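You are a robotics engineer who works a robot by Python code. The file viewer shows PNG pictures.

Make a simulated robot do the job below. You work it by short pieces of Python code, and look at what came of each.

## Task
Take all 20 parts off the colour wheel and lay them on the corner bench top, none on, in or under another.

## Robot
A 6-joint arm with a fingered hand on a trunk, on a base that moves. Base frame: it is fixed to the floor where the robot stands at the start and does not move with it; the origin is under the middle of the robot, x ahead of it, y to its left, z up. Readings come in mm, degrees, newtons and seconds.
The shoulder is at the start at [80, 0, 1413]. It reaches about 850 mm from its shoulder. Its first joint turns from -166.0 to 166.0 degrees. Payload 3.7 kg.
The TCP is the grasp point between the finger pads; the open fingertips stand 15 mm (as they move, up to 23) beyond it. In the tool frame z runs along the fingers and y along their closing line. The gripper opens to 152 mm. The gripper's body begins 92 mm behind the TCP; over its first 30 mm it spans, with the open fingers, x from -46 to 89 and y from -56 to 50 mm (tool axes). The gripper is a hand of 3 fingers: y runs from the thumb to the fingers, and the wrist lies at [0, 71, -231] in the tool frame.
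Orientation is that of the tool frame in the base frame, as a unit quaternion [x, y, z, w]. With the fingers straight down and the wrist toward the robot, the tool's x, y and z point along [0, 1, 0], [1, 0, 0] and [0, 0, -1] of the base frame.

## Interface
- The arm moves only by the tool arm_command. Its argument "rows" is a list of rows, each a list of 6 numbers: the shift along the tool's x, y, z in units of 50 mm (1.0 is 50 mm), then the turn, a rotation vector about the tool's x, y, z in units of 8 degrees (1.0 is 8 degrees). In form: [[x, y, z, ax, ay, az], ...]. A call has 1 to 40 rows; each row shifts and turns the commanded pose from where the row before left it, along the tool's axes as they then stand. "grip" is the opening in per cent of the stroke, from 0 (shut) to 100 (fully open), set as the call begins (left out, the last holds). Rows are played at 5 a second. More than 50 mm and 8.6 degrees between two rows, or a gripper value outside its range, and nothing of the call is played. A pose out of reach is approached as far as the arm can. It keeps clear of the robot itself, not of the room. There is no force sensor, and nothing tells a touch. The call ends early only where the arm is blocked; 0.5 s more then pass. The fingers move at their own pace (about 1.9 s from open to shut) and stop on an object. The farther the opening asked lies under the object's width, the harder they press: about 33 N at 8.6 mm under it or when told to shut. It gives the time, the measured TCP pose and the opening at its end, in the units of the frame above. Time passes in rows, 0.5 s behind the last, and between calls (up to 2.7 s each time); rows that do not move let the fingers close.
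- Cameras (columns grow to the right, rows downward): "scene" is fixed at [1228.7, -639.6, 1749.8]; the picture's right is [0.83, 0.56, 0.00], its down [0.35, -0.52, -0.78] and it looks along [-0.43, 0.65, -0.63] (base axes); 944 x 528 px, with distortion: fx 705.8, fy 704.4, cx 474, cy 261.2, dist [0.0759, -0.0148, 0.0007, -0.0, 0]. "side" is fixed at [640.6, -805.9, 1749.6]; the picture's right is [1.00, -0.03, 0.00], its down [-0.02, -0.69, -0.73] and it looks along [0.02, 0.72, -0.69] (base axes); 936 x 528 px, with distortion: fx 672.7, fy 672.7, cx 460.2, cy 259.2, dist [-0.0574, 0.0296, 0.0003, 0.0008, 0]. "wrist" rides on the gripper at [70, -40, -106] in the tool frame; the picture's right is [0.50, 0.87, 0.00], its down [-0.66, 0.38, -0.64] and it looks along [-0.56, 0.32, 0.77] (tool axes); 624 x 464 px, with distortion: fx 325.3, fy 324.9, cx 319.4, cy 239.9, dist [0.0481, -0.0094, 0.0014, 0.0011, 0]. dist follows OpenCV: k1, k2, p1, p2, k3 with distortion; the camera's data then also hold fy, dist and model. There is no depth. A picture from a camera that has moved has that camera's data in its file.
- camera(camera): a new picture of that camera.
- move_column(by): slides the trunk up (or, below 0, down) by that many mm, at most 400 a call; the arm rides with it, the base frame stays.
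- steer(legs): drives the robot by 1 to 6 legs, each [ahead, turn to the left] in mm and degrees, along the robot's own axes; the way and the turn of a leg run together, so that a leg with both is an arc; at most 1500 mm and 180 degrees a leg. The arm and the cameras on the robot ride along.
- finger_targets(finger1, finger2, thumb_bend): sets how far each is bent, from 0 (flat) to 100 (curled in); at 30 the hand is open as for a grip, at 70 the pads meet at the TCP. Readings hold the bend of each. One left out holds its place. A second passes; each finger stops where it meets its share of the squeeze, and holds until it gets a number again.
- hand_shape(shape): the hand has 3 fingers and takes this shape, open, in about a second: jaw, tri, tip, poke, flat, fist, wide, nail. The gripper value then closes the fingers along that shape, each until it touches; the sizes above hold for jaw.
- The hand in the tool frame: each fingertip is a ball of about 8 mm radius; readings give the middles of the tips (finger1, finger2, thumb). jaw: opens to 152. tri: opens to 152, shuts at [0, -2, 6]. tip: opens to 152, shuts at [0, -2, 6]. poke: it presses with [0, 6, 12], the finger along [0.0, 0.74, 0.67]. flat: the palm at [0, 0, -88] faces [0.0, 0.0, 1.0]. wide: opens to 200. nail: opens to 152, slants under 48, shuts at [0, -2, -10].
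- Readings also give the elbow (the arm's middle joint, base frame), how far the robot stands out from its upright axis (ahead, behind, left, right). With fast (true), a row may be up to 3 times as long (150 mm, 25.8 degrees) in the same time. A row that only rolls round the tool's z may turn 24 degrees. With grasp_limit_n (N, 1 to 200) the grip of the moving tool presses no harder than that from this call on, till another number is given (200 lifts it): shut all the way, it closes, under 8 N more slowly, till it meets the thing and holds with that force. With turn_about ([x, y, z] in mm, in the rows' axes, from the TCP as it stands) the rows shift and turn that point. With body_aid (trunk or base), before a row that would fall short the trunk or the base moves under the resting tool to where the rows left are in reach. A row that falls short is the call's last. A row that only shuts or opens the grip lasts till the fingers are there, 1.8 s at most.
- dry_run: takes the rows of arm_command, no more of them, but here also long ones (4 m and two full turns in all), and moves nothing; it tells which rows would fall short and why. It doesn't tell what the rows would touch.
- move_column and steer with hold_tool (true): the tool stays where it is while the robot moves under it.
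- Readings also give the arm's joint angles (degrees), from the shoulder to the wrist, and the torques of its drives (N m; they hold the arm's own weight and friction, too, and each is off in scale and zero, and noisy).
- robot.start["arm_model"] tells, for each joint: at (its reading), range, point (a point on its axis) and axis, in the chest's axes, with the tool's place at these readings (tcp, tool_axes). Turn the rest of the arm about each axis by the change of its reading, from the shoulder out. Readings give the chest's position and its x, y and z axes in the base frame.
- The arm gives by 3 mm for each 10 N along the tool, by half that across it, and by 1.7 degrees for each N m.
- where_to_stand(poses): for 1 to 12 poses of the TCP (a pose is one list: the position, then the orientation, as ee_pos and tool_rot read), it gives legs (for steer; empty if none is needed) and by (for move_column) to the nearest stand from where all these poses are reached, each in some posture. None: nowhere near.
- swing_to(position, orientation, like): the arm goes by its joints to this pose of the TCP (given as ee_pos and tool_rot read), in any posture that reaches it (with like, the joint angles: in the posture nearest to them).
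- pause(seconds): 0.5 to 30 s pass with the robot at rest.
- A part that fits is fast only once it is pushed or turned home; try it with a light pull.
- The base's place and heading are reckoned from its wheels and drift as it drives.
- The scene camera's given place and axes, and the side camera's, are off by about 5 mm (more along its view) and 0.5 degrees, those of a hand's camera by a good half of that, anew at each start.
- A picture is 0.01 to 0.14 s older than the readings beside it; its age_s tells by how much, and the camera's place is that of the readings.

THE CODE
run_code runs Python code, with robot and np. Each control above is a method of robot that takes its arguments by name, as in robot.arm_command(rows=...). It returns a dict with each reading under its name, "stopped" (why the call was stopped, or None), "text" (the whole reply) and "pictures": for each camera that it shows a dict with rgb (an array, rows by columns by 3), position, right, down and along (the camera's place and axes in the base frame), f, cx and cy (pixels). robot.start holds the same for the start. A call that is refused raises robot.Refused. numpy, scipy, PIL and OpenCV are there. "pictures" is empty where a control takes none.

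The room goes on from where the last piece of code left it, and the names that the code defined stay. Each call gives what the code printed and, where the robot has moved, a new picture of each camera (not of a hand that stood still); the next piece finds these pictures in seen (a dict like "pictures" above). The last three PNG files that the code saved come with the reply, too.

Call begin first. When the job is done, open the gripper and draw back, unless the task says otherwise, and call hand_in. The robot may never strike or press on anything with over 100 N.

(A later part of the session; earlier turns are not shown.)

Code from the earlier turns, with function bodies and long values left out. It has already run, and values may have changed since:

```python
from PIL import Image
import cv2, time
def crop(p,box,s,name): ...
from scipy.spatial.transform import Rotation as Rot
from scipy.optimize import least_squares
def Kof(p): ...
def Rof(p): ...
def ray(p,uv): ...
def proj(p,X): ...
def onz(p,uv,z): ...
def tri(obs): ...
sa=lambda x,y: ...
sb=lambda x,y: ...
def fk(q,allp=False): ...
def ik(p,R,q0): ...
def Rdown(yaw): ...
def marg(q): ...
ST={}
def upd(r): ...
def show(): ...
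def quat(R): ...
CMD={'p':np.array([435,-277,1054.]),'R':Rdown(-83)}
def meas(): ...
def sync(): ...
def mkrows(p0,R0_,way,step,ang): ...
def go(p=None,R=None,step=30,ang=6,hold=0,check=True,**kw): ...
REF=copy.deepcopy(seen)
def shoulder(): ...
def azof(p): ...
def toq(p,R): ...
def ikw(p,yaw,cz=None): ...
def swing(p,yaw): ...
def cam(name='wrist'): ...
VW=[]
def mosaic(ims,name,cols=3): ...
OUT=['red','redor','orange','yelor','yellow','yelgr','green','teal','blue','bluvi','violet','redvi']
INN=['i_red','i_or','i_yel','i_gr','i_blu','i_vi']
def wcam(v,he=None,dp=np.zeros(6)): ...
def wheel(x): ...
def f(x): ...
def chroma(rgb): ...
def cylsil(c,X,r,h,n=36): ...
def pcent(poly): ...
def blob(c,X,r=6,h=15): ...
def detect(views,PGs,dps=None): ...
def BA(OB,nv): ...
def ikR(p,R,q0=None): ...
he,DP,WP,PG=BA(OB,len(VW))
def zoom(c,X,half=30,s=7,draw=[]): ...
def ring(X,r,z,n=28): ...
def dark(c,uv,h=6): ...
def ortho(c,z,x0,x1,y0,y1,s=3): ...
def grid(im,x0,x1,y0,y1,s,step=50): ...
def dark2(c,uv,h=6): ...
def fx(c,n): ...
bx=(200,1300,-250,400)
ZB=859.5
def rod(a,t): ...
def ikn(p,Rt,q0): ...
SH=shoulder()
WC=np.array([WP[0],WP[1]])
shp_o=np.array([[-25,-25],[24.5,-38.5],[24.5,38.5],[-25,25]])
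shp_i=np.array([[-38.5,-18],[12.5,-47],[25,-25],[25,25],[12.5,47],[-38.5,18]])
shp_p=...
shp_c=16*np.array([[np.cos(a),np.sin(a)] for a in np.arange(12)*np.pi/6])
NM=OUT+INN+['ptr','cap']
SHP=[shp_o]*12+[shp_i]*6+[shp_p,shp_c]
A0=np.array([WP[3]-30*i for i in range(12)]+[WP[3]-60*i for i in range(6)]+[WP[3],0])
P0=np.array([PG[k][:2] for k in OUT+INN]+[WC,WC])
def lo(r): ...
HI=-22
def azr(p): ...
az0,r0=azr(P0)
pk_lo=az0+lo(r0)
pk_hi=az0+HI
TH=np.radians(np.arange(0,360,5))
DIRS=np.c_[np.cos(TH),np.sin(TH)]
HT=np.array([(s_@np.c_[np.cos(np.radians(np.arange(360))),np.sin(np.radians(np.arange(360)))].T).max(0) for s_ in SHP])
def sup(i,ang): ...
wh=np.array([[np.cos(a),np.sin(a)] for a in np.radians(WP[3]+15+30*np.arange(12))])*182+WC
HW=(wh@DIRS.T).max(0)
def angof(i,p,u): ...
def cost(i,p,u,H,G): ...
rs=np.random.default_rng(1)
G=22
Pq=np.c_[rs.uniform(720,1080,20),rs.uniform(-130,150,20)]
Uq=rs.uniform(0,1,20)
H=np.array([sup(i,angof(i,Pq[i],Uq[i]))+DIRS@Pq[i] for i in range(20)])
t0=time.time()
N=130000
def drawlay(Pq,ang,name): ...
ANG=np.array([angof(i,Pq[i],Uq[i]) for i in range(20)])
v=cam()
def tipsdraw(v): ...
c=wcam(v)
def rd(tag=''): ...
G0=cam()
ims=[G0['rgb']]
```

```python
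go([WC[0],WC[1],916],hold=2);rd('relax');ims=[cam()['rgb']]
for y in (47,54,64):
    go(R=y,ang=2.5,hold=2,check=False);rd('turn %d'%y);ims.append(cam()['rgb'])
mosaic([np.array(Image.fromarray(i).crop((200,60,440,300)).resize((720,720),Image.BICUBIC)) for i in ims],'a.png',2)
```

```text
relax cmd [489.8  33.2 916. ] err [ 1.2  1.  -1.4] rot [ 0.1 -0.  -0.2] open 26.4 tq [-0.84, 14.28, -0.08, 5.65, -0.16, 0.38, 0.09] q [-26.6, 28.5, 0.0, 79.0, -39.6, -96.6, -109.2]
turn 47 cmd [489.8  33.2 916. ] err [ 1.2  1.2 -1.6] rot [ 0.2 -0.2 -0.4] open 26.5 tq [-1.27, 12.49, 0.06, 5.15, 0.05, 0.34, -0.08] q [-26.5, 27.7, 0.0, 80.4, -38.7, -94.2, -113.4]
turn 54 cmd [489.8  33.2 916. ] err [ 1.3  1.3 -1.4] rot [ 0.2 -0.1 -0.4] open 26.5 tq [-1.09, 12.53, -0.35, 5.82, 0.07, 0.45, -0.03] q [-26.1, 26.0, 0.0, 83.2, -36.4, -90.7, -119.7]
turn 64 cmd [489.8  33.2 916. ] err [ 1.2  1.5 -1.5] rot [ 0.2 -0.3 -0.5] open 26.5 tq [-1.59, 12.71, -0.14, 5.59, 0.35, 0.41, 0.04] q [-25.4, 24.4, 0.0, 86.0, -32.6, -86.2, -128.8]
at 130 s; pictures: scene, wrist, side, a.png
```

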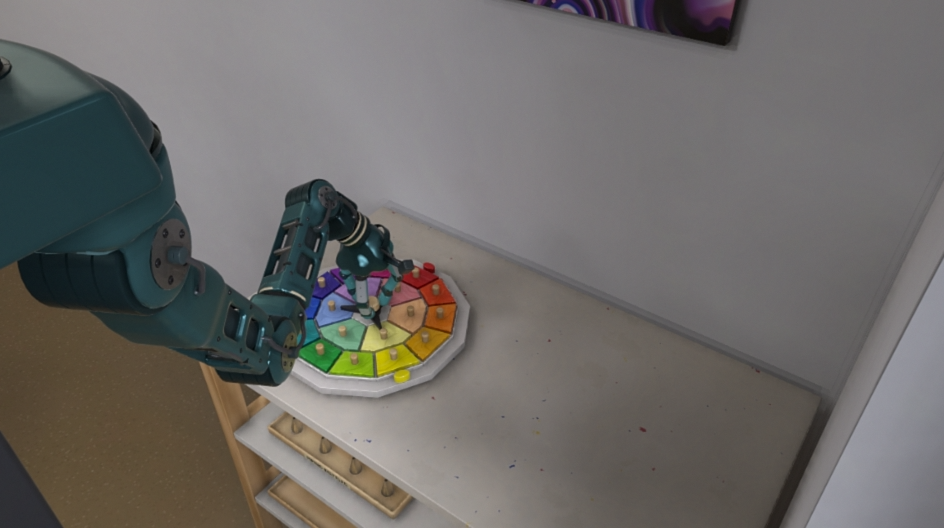

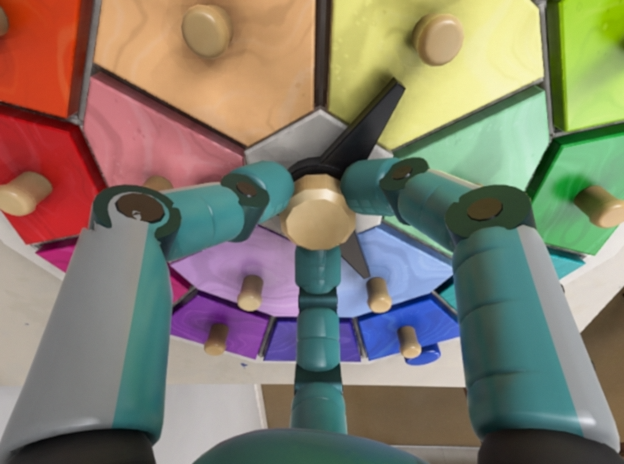

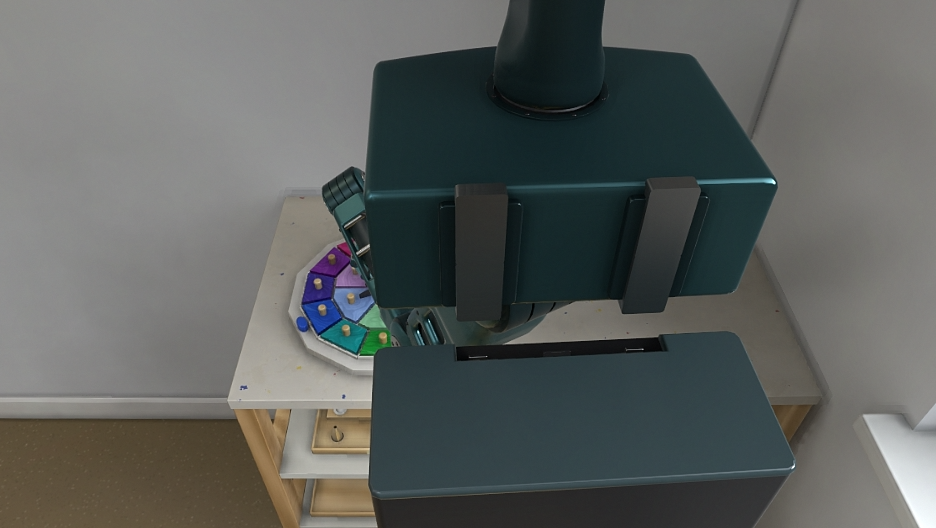

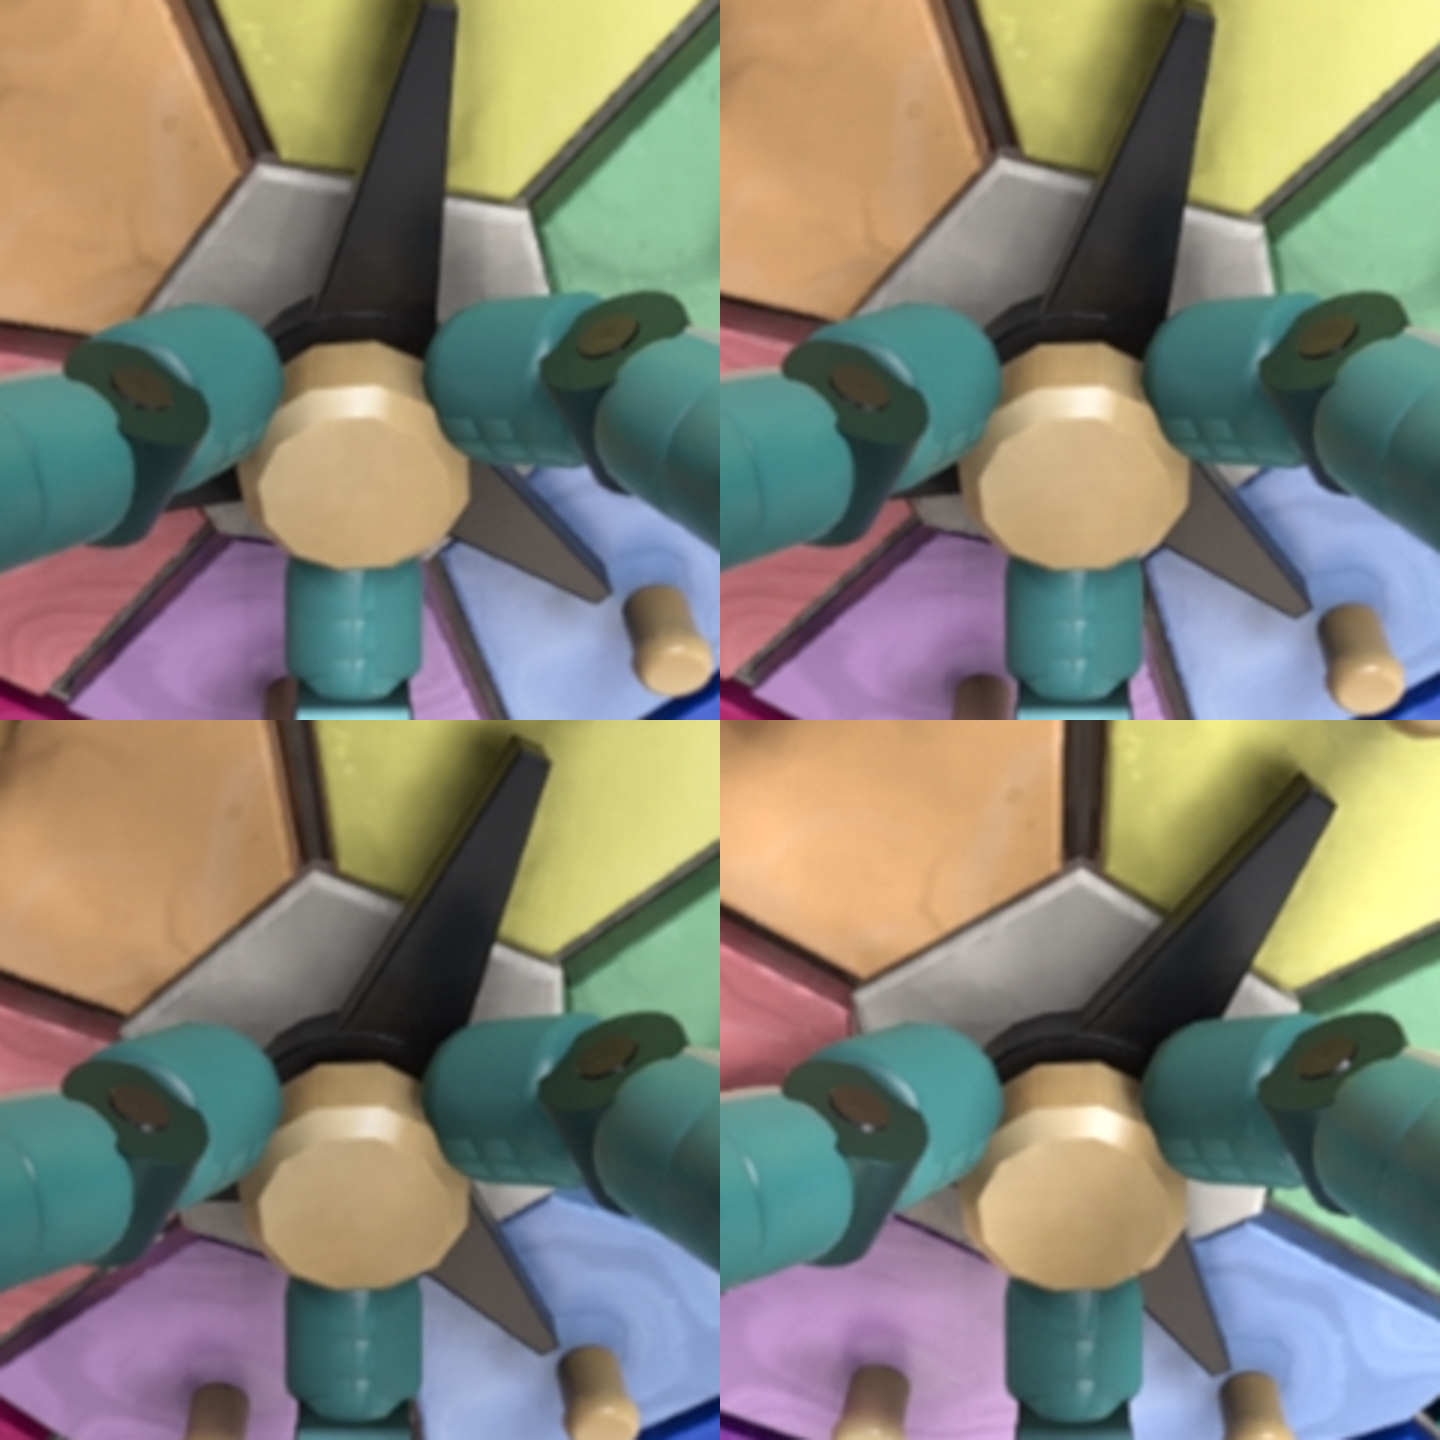

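```python
CC=np.array([491.0,34.4])
def handpose(v,keys):
    # camera-based offset of the hand from its commanded pose, from the pegs in view
    c=wcam(v);o=[]
    for k in keys:
        b=blob(c,PG[k])
        if b is not None and .8<b[1]<1.25:
            u,A=pcent(cylsil(c,PG[k],6,15));o.append((k,b[0]-(u-proj(c,PG[k]))))
    if len(o)<2: return None,len(o)
    r=least_squares(lambda d:np.r_[np.concatenate([proj(wcam(v,dp=d),PG[k])-u for k,u in o])/.4,d[:3]/5,d[3:]/.15],np.zeros(6),loss='soft_l1')
    return r.x,len(o)
KEYS=[k for k in PG if k not in('i_or','i_yel','yelgr')]
go([CC[0],CC[1],916],hold=2,check=False);rd('centre');v=cam();print(handpose(v,KEYS))
go([CC[0],CC[1],917],hold=2,check=False);rd('pull');ims=[]
for y in (64,76,90,102):
    go(R=y,ang=3,hold=2,check=False);rd('turn %d'%y);v=cam();ims.append(v['rgb']);print(handpose(v,KEYS))
mosaic([np.array(Image.fromarray(i).crop((200,60,440,300)).resize((720,720),Image.BICUBIC)) for i in ims],'a.png',2)
```

```text
centre cmd [491.   34.4 916. ] err [ 0.4 -0.7 -1.3] rot [ 0.1 -0.2 -0.5] open 26.9 tq [0.25, 14.35, -0.17, 6.93, -0.73, 0.78, -0.04] q [-25.2, 24.4, 0.0, 86.1, -32.4, -86.2, -129.0]
(array([ 2.2, -0.6, -0.2, -0. , -0. , -0. ]), 2)
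pull cmd [491.   34.4 917. ] err [ 0.4 -0.7 -2.2] rot [ 0.1 -0.2 -0.5] open 26.7 tq [0.48, 15.27, -0.24, 6.6, -0.87, 0.96, 0.02] q [-25.2, 24.4, 0.0, 86.0, -32.4, -86.2, -129.0]
turn 64 cmd [491.   34.4 917. ] err [ 0.4 -0.6 -2.2] rot [ 0.1 -0.2 -0.5] open 26.7 tq [0.17, 15.24, 0.03, 6.71, -0.85, 0.94, -0.06] q [-25.2, 24.4, 0.0, 86.0, -32.4, -86.2, -129.0]
(array([ 2.3, -0.6, -1.1, -0. , -0. , -0. ]), 2)
turn 76 cmd [491.   34.4 917. ] err [ 0.3 -0.3 -2.1] rot [-0.1 -0.1 -0.4] open 26.2 tq [0.21, 14.67, -0.37, 7.09, -0.59, 1.25, 0.0] q [-23.8, 22.6, 0.0, 89.1, -26.2, -81.2, -140.4]
(array([-1. ,  0.4, -3.4,  0. , -0. , -0. ]), 3)
turn 90 cmd [491.   34.4 917. ] err [-0.1  0.3 -1.6] rot [ 0.  -0.  -0.3] open 26.2 tq [0.49, 14.39, -0.06, 7.03, -0.54, 1.29, 0.04] q [-21.8, 20.9, 0.0, 91.8, -17.2, -76.4, -154.8]
(array([-0.7,  0.4, -2.7,  0.3, -0. , -0.1]), 4)
turn 102 cmd [491.   34.4 917. ] err [-0.3  0.4 -1.5] rot [ 0.1 -0.3 -0.3] open 26.1 tq [0.65, 12.93, -0.44, 6.72, -0.54, 0.55, -0.14] q [-20.0, 20.0, 0.0, 93.3, -8.7, -74.1, -167.9]
(array([-1.4,  0.6, -3.6,  0. , -0. ,  0. ]), 2)
at 139 s; pictures: scene, wrist, side, a.png
```

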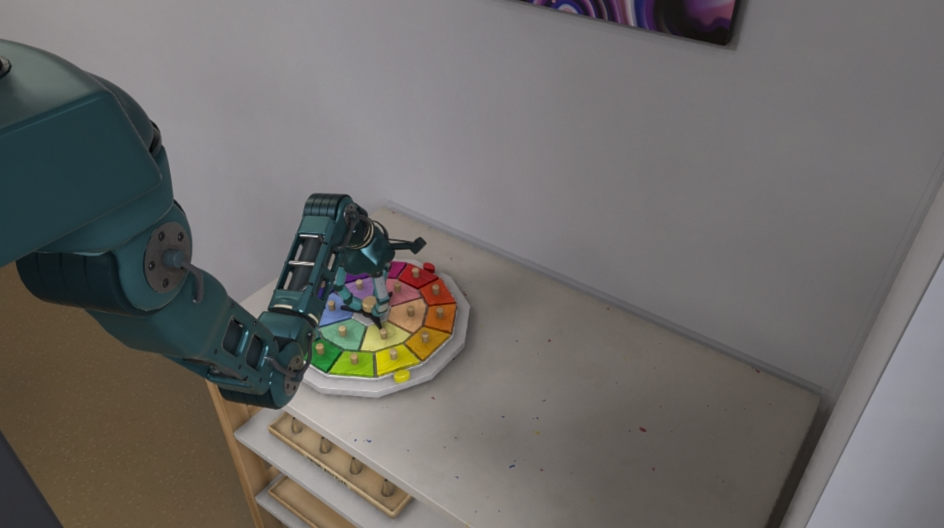

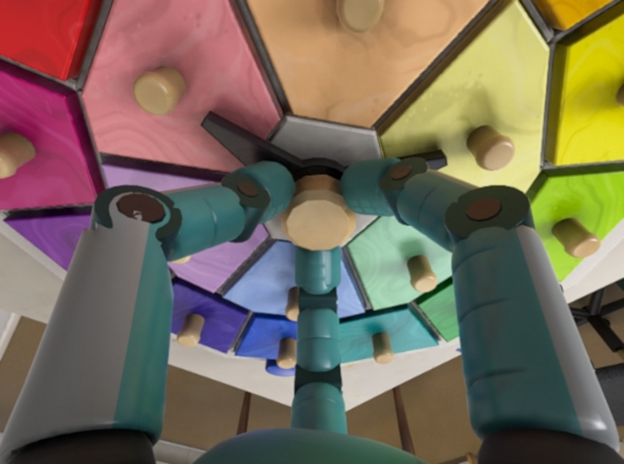

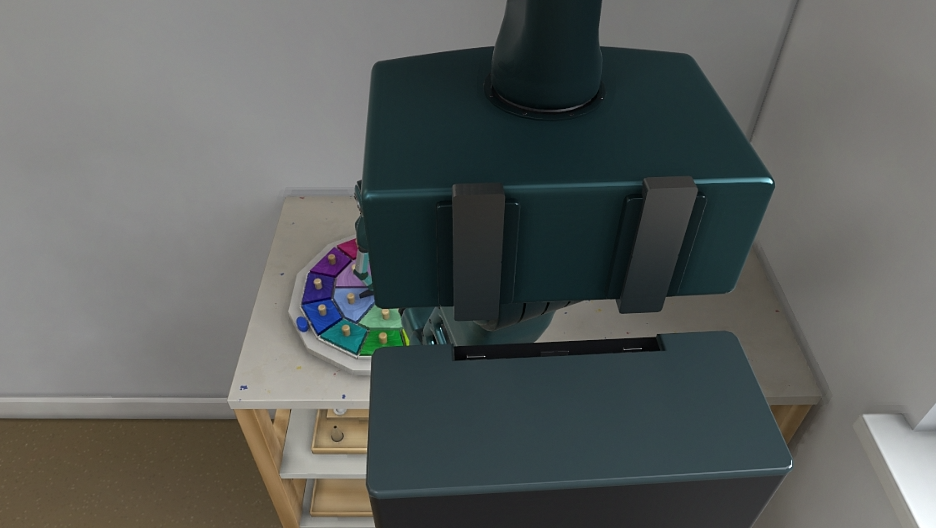

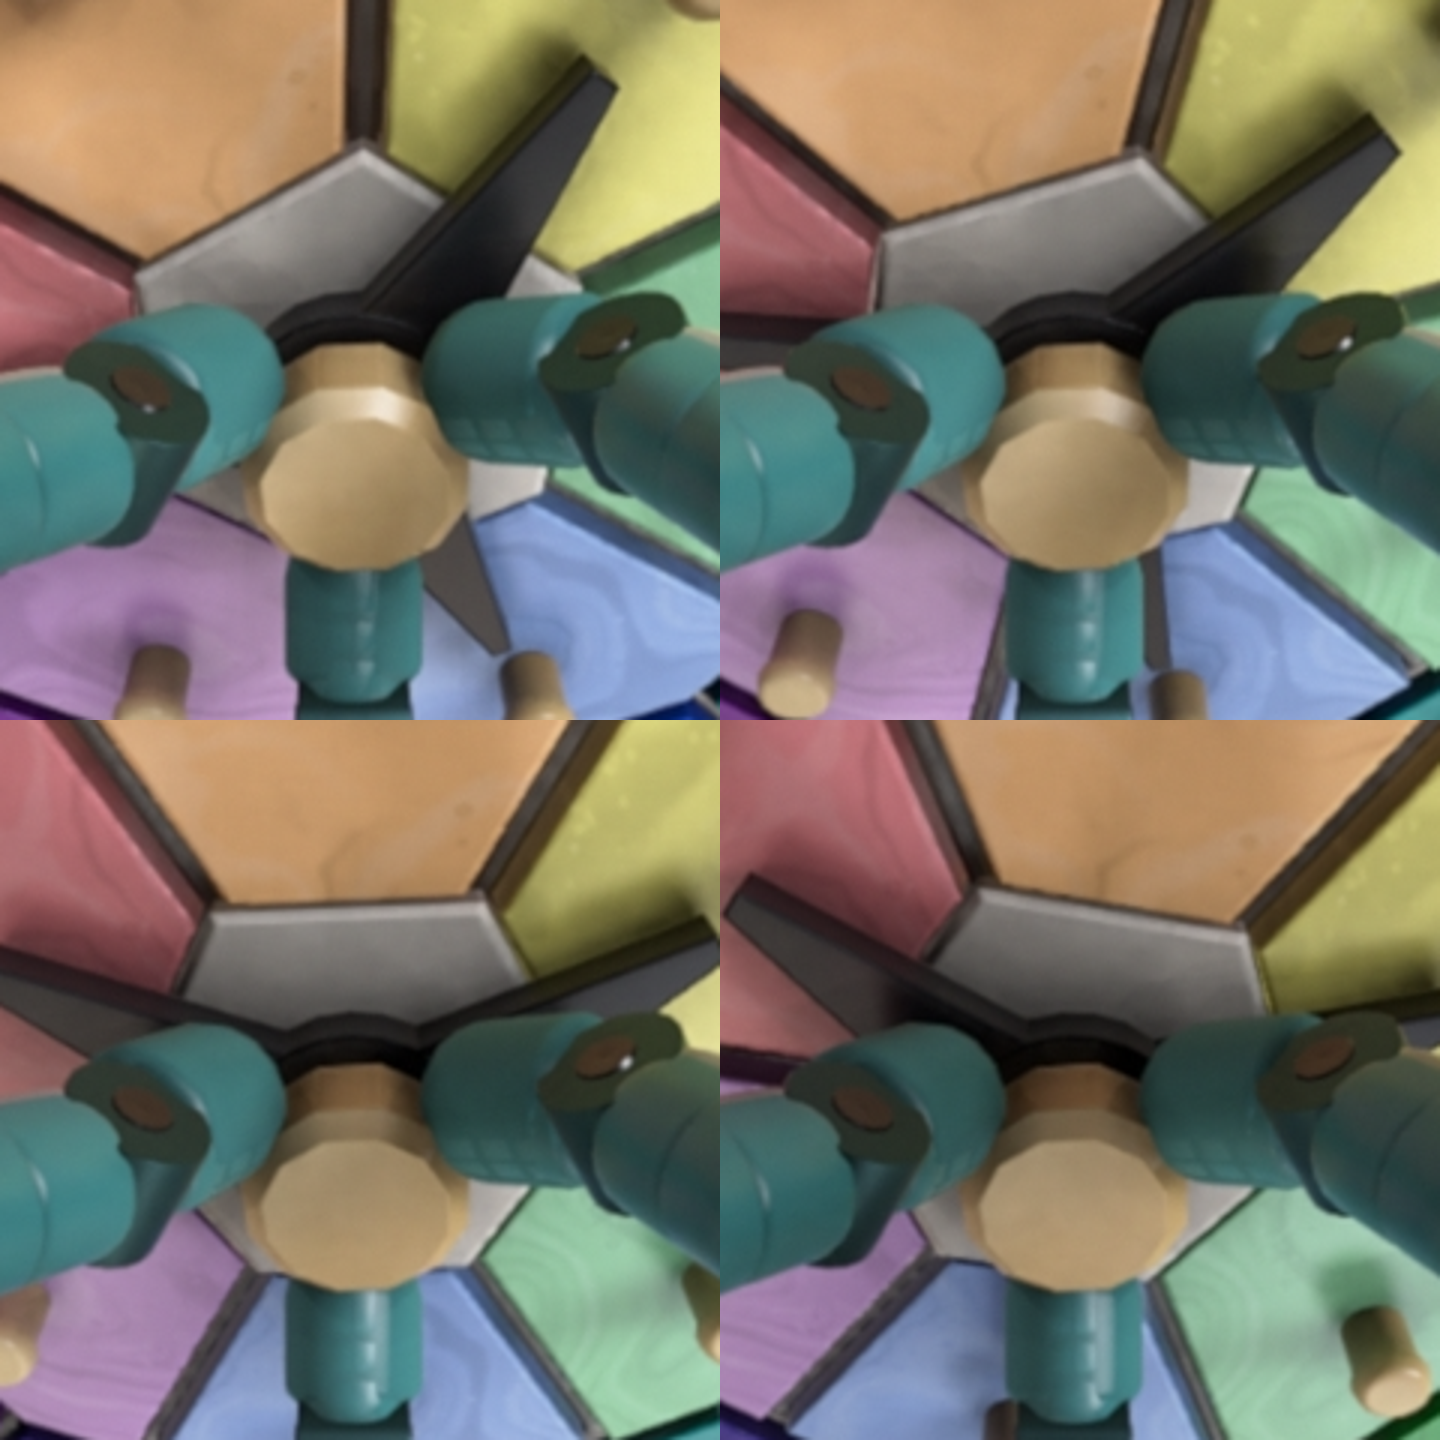

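```python
for z in (918,919.5):
    go([CC[0],CC[1],z],hold=2,check=False);rd('pull')
go([CC[0],CC[1],916.5],hold=1,check=False)
go(grip=30,hold=5);rd('open')
go([CC[0],CC[1],975],step=15);go([540,40,1000],60,grip=100)
def lookcap():
    out=[]
    for i in (10,11):
        go(VW[i]['cmd_p'],VW[i]['cmd_R'],hold=2);out.append(cam())
    return out
L1=lookcap();ims=[]
for j,i in enumerate((10,11)):
    for vv in (VW[i],L1[j]):
        d,n_=handpose(vv,KEYS);print(i,d,n_);c=wcam(vv,dp=d)
        ims.append(zoom(c,np.r_[WC,905],half=45,s=7,draw=[(ring(WC,15,915.5),(0,0,255)),(ring(WC,15,902.5),(255,0,0))]))
mosaic(ims,'a.png',2)
```

```text
pull cmd [491.   34.4 918. ] err [-0.2  0.4 -2.3] rot [ 0.1 -0.3 -0.3] open 25.9 tq [0.83, 14.08, -0.15, 7.42, -0.59, 0.75, -0.09] q [-20.0, 20.1, 0.0, 93.3, -8.7, -74.2, -167.9]
pull cmd [491.   34.4 919.5] err [ 0.3  0.7 -4.5] rot [ 0.  -0.3 -0.3] open 25.5 tq [0.51, 16.39, -0.11, 8.73, -0.65, 1.35, -0.15] q [-20.0, 20.1, 0.0, 93.5, -8.8, -74.4, -167.9]
open cmd [491.   34.4 916.5] err [ 0.6  0.6 -1.2] rot [ 0.1 -0.2 -0.2] open 45.9 tq [0.4, 10.87, -0.39, 5.28, -0.26, 0.74, 0.08] q [-20.0, 20.2, 0.0, 93.1, -8.6, -74.1, -168.1]
10 [-0.3 -1.4 -1.   0.1 -0.2  0.1] 8
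10 [ 0.3 -0.5  0.1  0.1  0.   0. ] 7
11 [-0.4  0.3  0.4  0.1  0.   0.1] 6
11 [-0.4 -0.7  0.4  0.   0.1 -0.1] 6
at 151 s; pictures: scene, wrist, side, a.png
```

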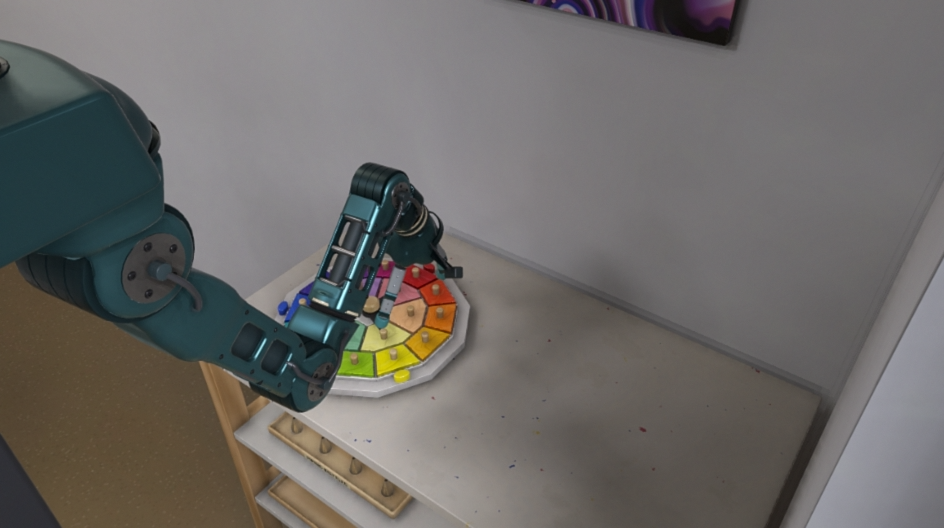

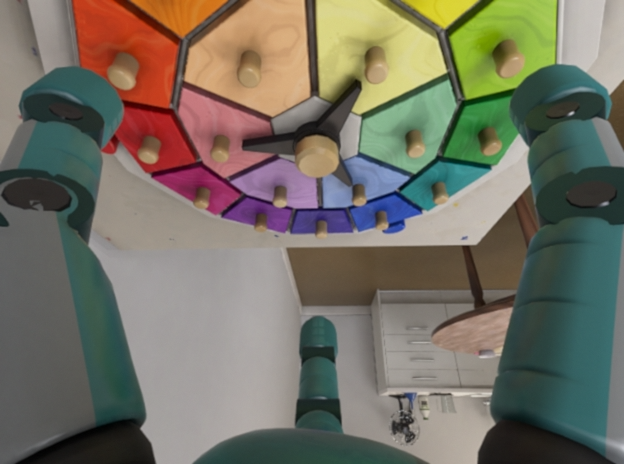

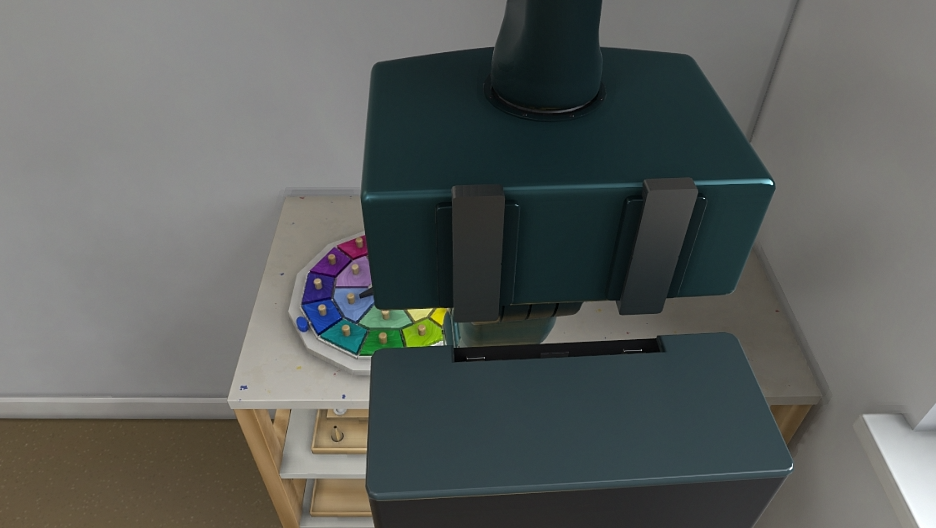

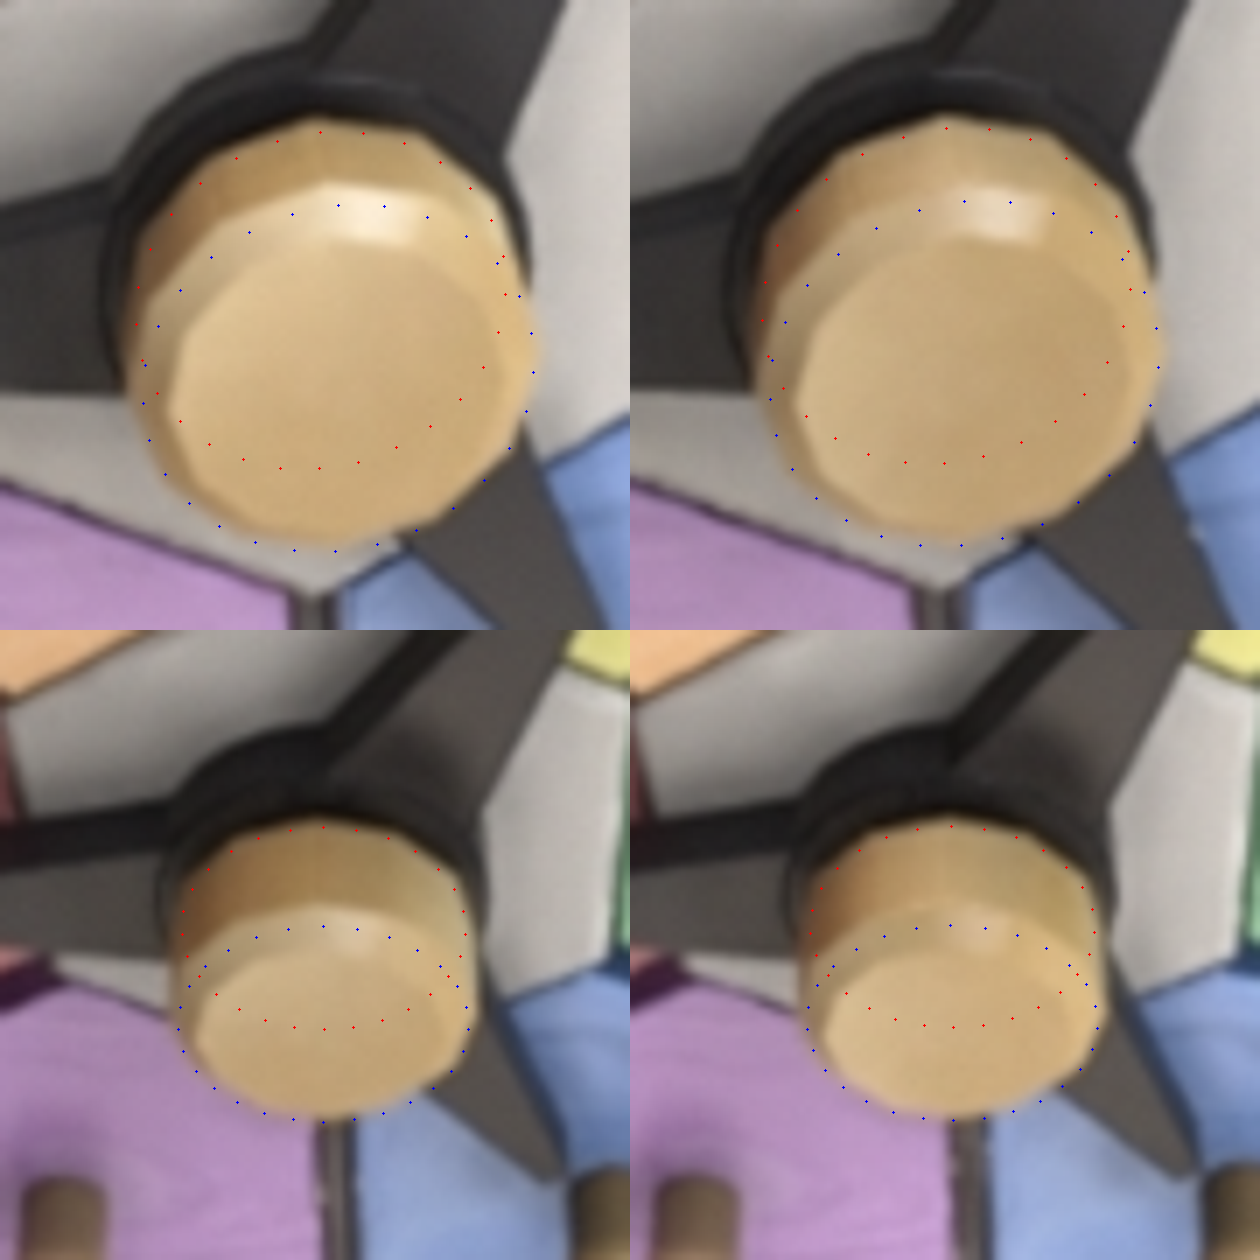

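```python
go([540,40,1000],60);CC=np.array([490.6,34.2])
go([CC[0],CC[1],950],30,grip=30);go([CC[0],CC[1],917.5],step=8,hold=1)
for s_ in range(4):
    go(grip=0,grasp_limit_n=12,hold=5,check=False)
    go(R=105,ang=5,hold=1,check=False);rd('turned')
    go(grip=28,hold=4,check=False)
    if s_<3: go(R=30,ang=8,check=False)
go([CC[0],CC[1],975],step=15);go([540,40,1000],60,grip=100)
L2=lookcap();ims=[]
for j,i in enumerate((10,11)):
    for vv in (VW[i],L2[j]):
        d,n_=handpose(vv,KEYS);print(i,d,n_);c=wcam(vv,dp=d)
        ims.append(zoom(c,np.r_[WC,905],half=45,s=7,draw=[(ring(WC,15,915.5),(0,0,255)),(ring(WC,15,902.5),(255,0,0))]))
mosaic(ims,'a.png',2)
```

```text
turned cmd [490.6  34.2 917.5] err [-2.   0.7 -0.7] rot [-0.1  0.2 -0.2] open 26.5 tq [2.23, 11.81, -0.04, 5.56, -1.09, 0.14, -0.43] q [-19.3, 20.1, 0.0, 93.5, -5.7, -74.1, -171.4]
turned cmd [490.6  34.2 917.5] err [-0.8 -0.7 -1.2] rot [ 0.1 -0.1  0.1] open 26.9 tq [0.83, 11.23, -0.41, 5.62, -0.54, 0.19, -0.06] q [-19.4, 20.1, 0.0, 93.5, -5.9, -73.8, -171.7]
turned cmd [490.6  34.2 917.5] err [-0.9  0.5 -0.7] rot [0.3 0.  0.2] open 26.3 tq [1.34, 11.22, -0.59, 6.01, -0.8, 0.13, -0.33] q [-19.5, 19.9, 0.0, 93.7, -6.0, -73.6, -171.5]
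turned cmd [490.6  34.2 917.5] err [-1.   0.1 -0.5] rot [-0.2 -0.1  0.2] open 27.1 tq [2.48, 11.6, -0.23, 6.25, -1.05, 0.58, -0.35] q [-19.4, 20.1, 0.0, 93.6, -5.9, -74.2, -171.6]
10 [-0.3 -1.4 -1.   0.1 -0.2  0.1] 8
10 [-0.6 -0.2 -0.8  0.  -0.1  0. ] 7
11 [-0.4  0.3  0.4  0.1  0.   0.1] 6
11 [ 0.  -1.5  0.4 -0.1 -0.1  0. ] 8
at 201 s; pictures: scene, wrist, side, a.png
```

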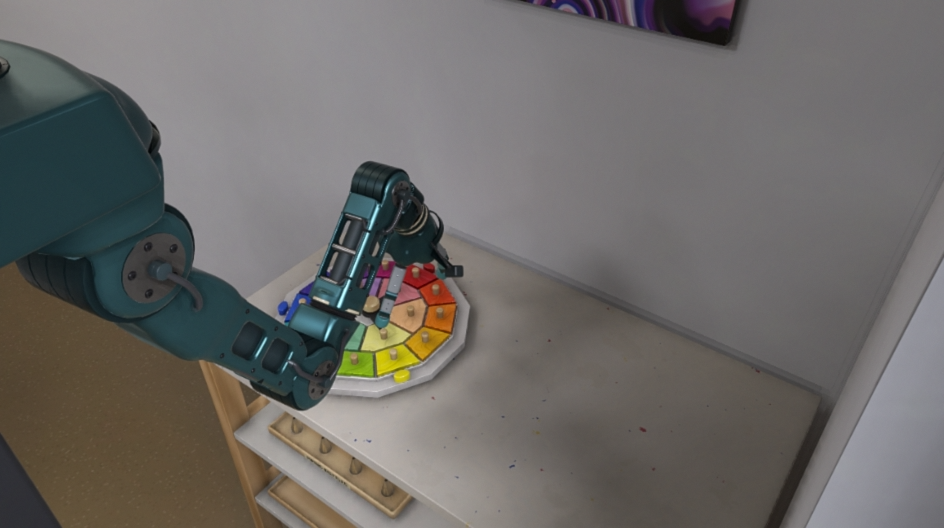

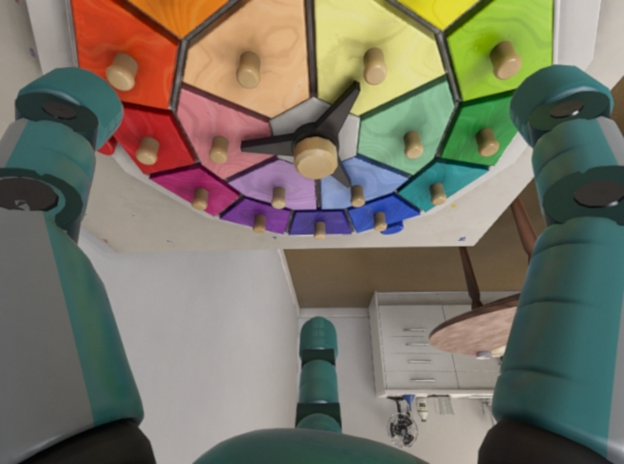

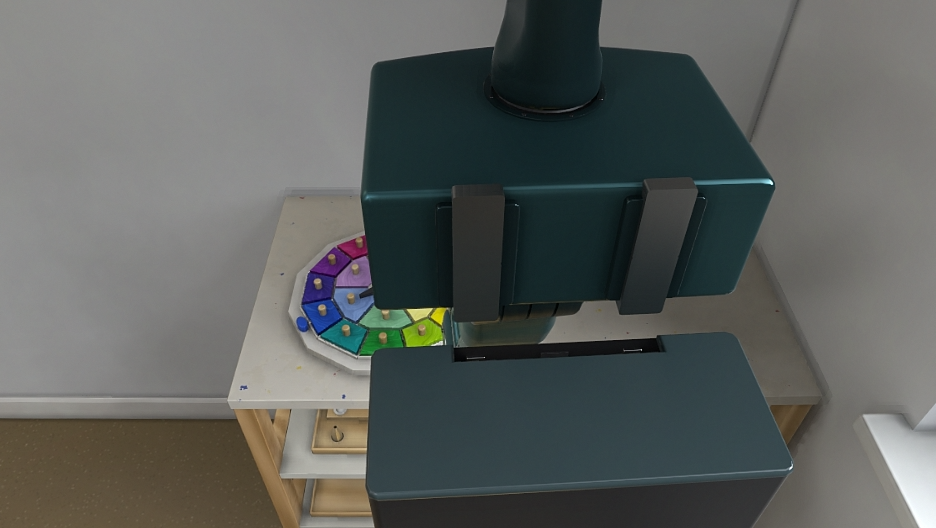

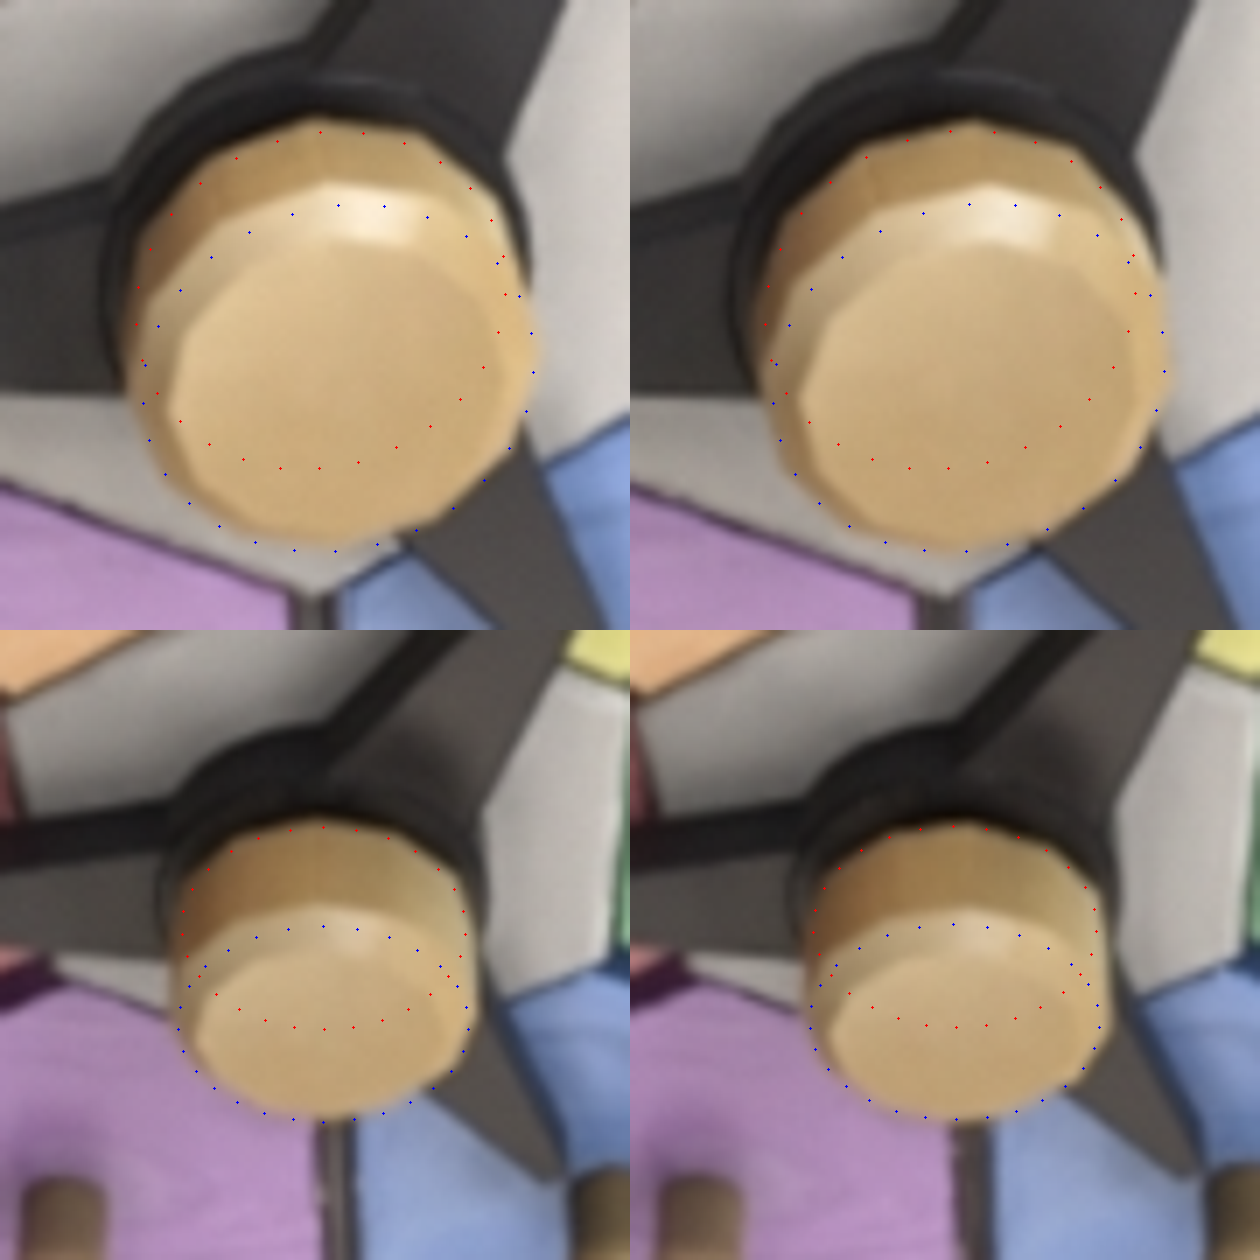

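```python
go([540,40,1000],60)
go([CC[0],CC[1],950],42,grip=30);go([CC[0],CC[1],917.5],step=8,hold=1);rd('free');t_free=ST['joint torques'][1]
go(grip=0,grasp_limit_n=25,hold=5,check=False);rd('shut')
ims=[cam()['rgb']];sc=[cam('scene')['rgb']]
for z in (918.5,919.5,920.5,921.5,922.5,923.5):
    go([CC[0],CC[1],z],hold=1,check=False);rd('pull');ims.append(cam()['rgb']);sc.append(cam('scene')['rgb'])
    if ST['joint torques'][1]-t_free>9: break
mosaic([np.array(Image.fromarray(i).crop((200,60,440,300)).resize((480,480),Image.BICUBIC)) for i in ims],'a.png',4)
mosaic([np.array(Image.fromarray(i).crop((340,280,480,410)).resize((490,455),Image.BICUBIC)) for i in sc],'b.png',4)
def shift(a,b,box):
    x0,y0,x1,y1=box;g=lambda i:cv2.cvtColor(i[y0:y1,x0:x1],cv2.COLOR_RGB2GRAY).astype(np.float32);W=np.eye(2,3,dtype=np.float32)
    try: cv2.findTransformECC(g(a),g(b),W,cv2.MOTION_TRANSLATION,(3,100,1e-5),None,3)
    except Exception: return None
    return W[:,2].round(2).tolist()
print([shift(REF['scene']['rgb'],s_,(385,340,465,400)) for s_ in sc])
```

```text
free cmd [490.6  34.2 917.5] err [0.3 0.3 0.4] rot [-0.  -0.1 -0.1] open 44.7 tq [0.53, 12.27, 0.08, 5.3, -0.76, 0.2, 0.05] q [-26.5, 28.9, 0.0, 78.8, -39.5, -96.7, -109.7]
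shut cmd [490.6  34.2 917.5] err [ 0.7 -0.6 -1.3] rot [-0.1  0.  -0.1] open 26.9 tq [0.84, 13.75, 0.16, 5.67, -1.04, -0.15, -0.11] q [-26.5, 28.8, 0.0, 79.0, -39.5, -96.7, -109.8]
pull cmd [490.6  34.2 918.5] err [ 0.7 -0.6 -2.3] rot [-0.  -0.1 -0.1] open 26.8 tq [0.59, 15.59, -0.1, 6.44, -1.33, -0.11, -0.15] q [-26.5, 28.7, 0.0, 79.1, -39.5, -96.7, -109.8]
pull cmd [490.6  34.2 919.5] err [ 0.7 -0.5 -3.2] rot [-0.  -0.1 -0.1] open 26.8 tq [0.73, 16.42, -0.13, 6.95, -1.6, 0.17, -0.08] q [-26.5, 28.7, 0.0, 79.1, -39.5, -96.8, -109.8]
pull cmd [490.6  34.2 920.5] err [ 0.7 -0.5 -4.1] rot [-0.  -0.1 -0.1] open 26.8 tq [0.64, 18.4, -0.22, 8.11, -1.84, 0.41, -0.01] q [-26.5, 28.7, 0.0, 79.2, -39.6, -96.8, -109.9]
pull cmd [490.6  34.2 921.5] err [ 0.7  0.6 -5.2] rot [-0.  -0.1 -0.1] open 26.3 tq [0.53, 19.65, -0.15, 9.02, -1.75, 0.63, 0.06] q [-26.5, 28.7, 0.0, 79.3, -39.6, -96.9, -110.0]
pull cmd [490.6  34.2 922.5] err [-0.5 -0.5 -5.1] rot [-0.  -0.1 -0.1] open 26.4 tq [0.6, 20.43, -0.16, 9.19, -1.7, 0.57, 0.04] q [-26.6, 28.7, 0.0, 79.3, -39.6, -97.0, -109.9]
pull cmd [490.6  34.2 923.5] err [-0.3 -0.1 -5.7] rot [-0.  -0.1 -0.1] open 26.4 tq [0.53, 19.98, -0.43, 9.13, -1.78, 0.58, 0.01] q [-26.5, 28.8, 0.0, 79.3, -39.6, -97.0, -110.0]
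[[0.33000001311302185, 0.2800000011920929], [0.3199999928474426, 0.25], [0.25, 0.2800000011920929], [0.2800000011920929, 0.2800000011920929], [0.3799999952316284, 0.4300000071525574], [-0.5400000214576721, 0.4099999964237213], [-0.41999998688697815, 0.15000000596046448]]
at 213 s; pictures: scene, wrist, side, a.png, b.png
```

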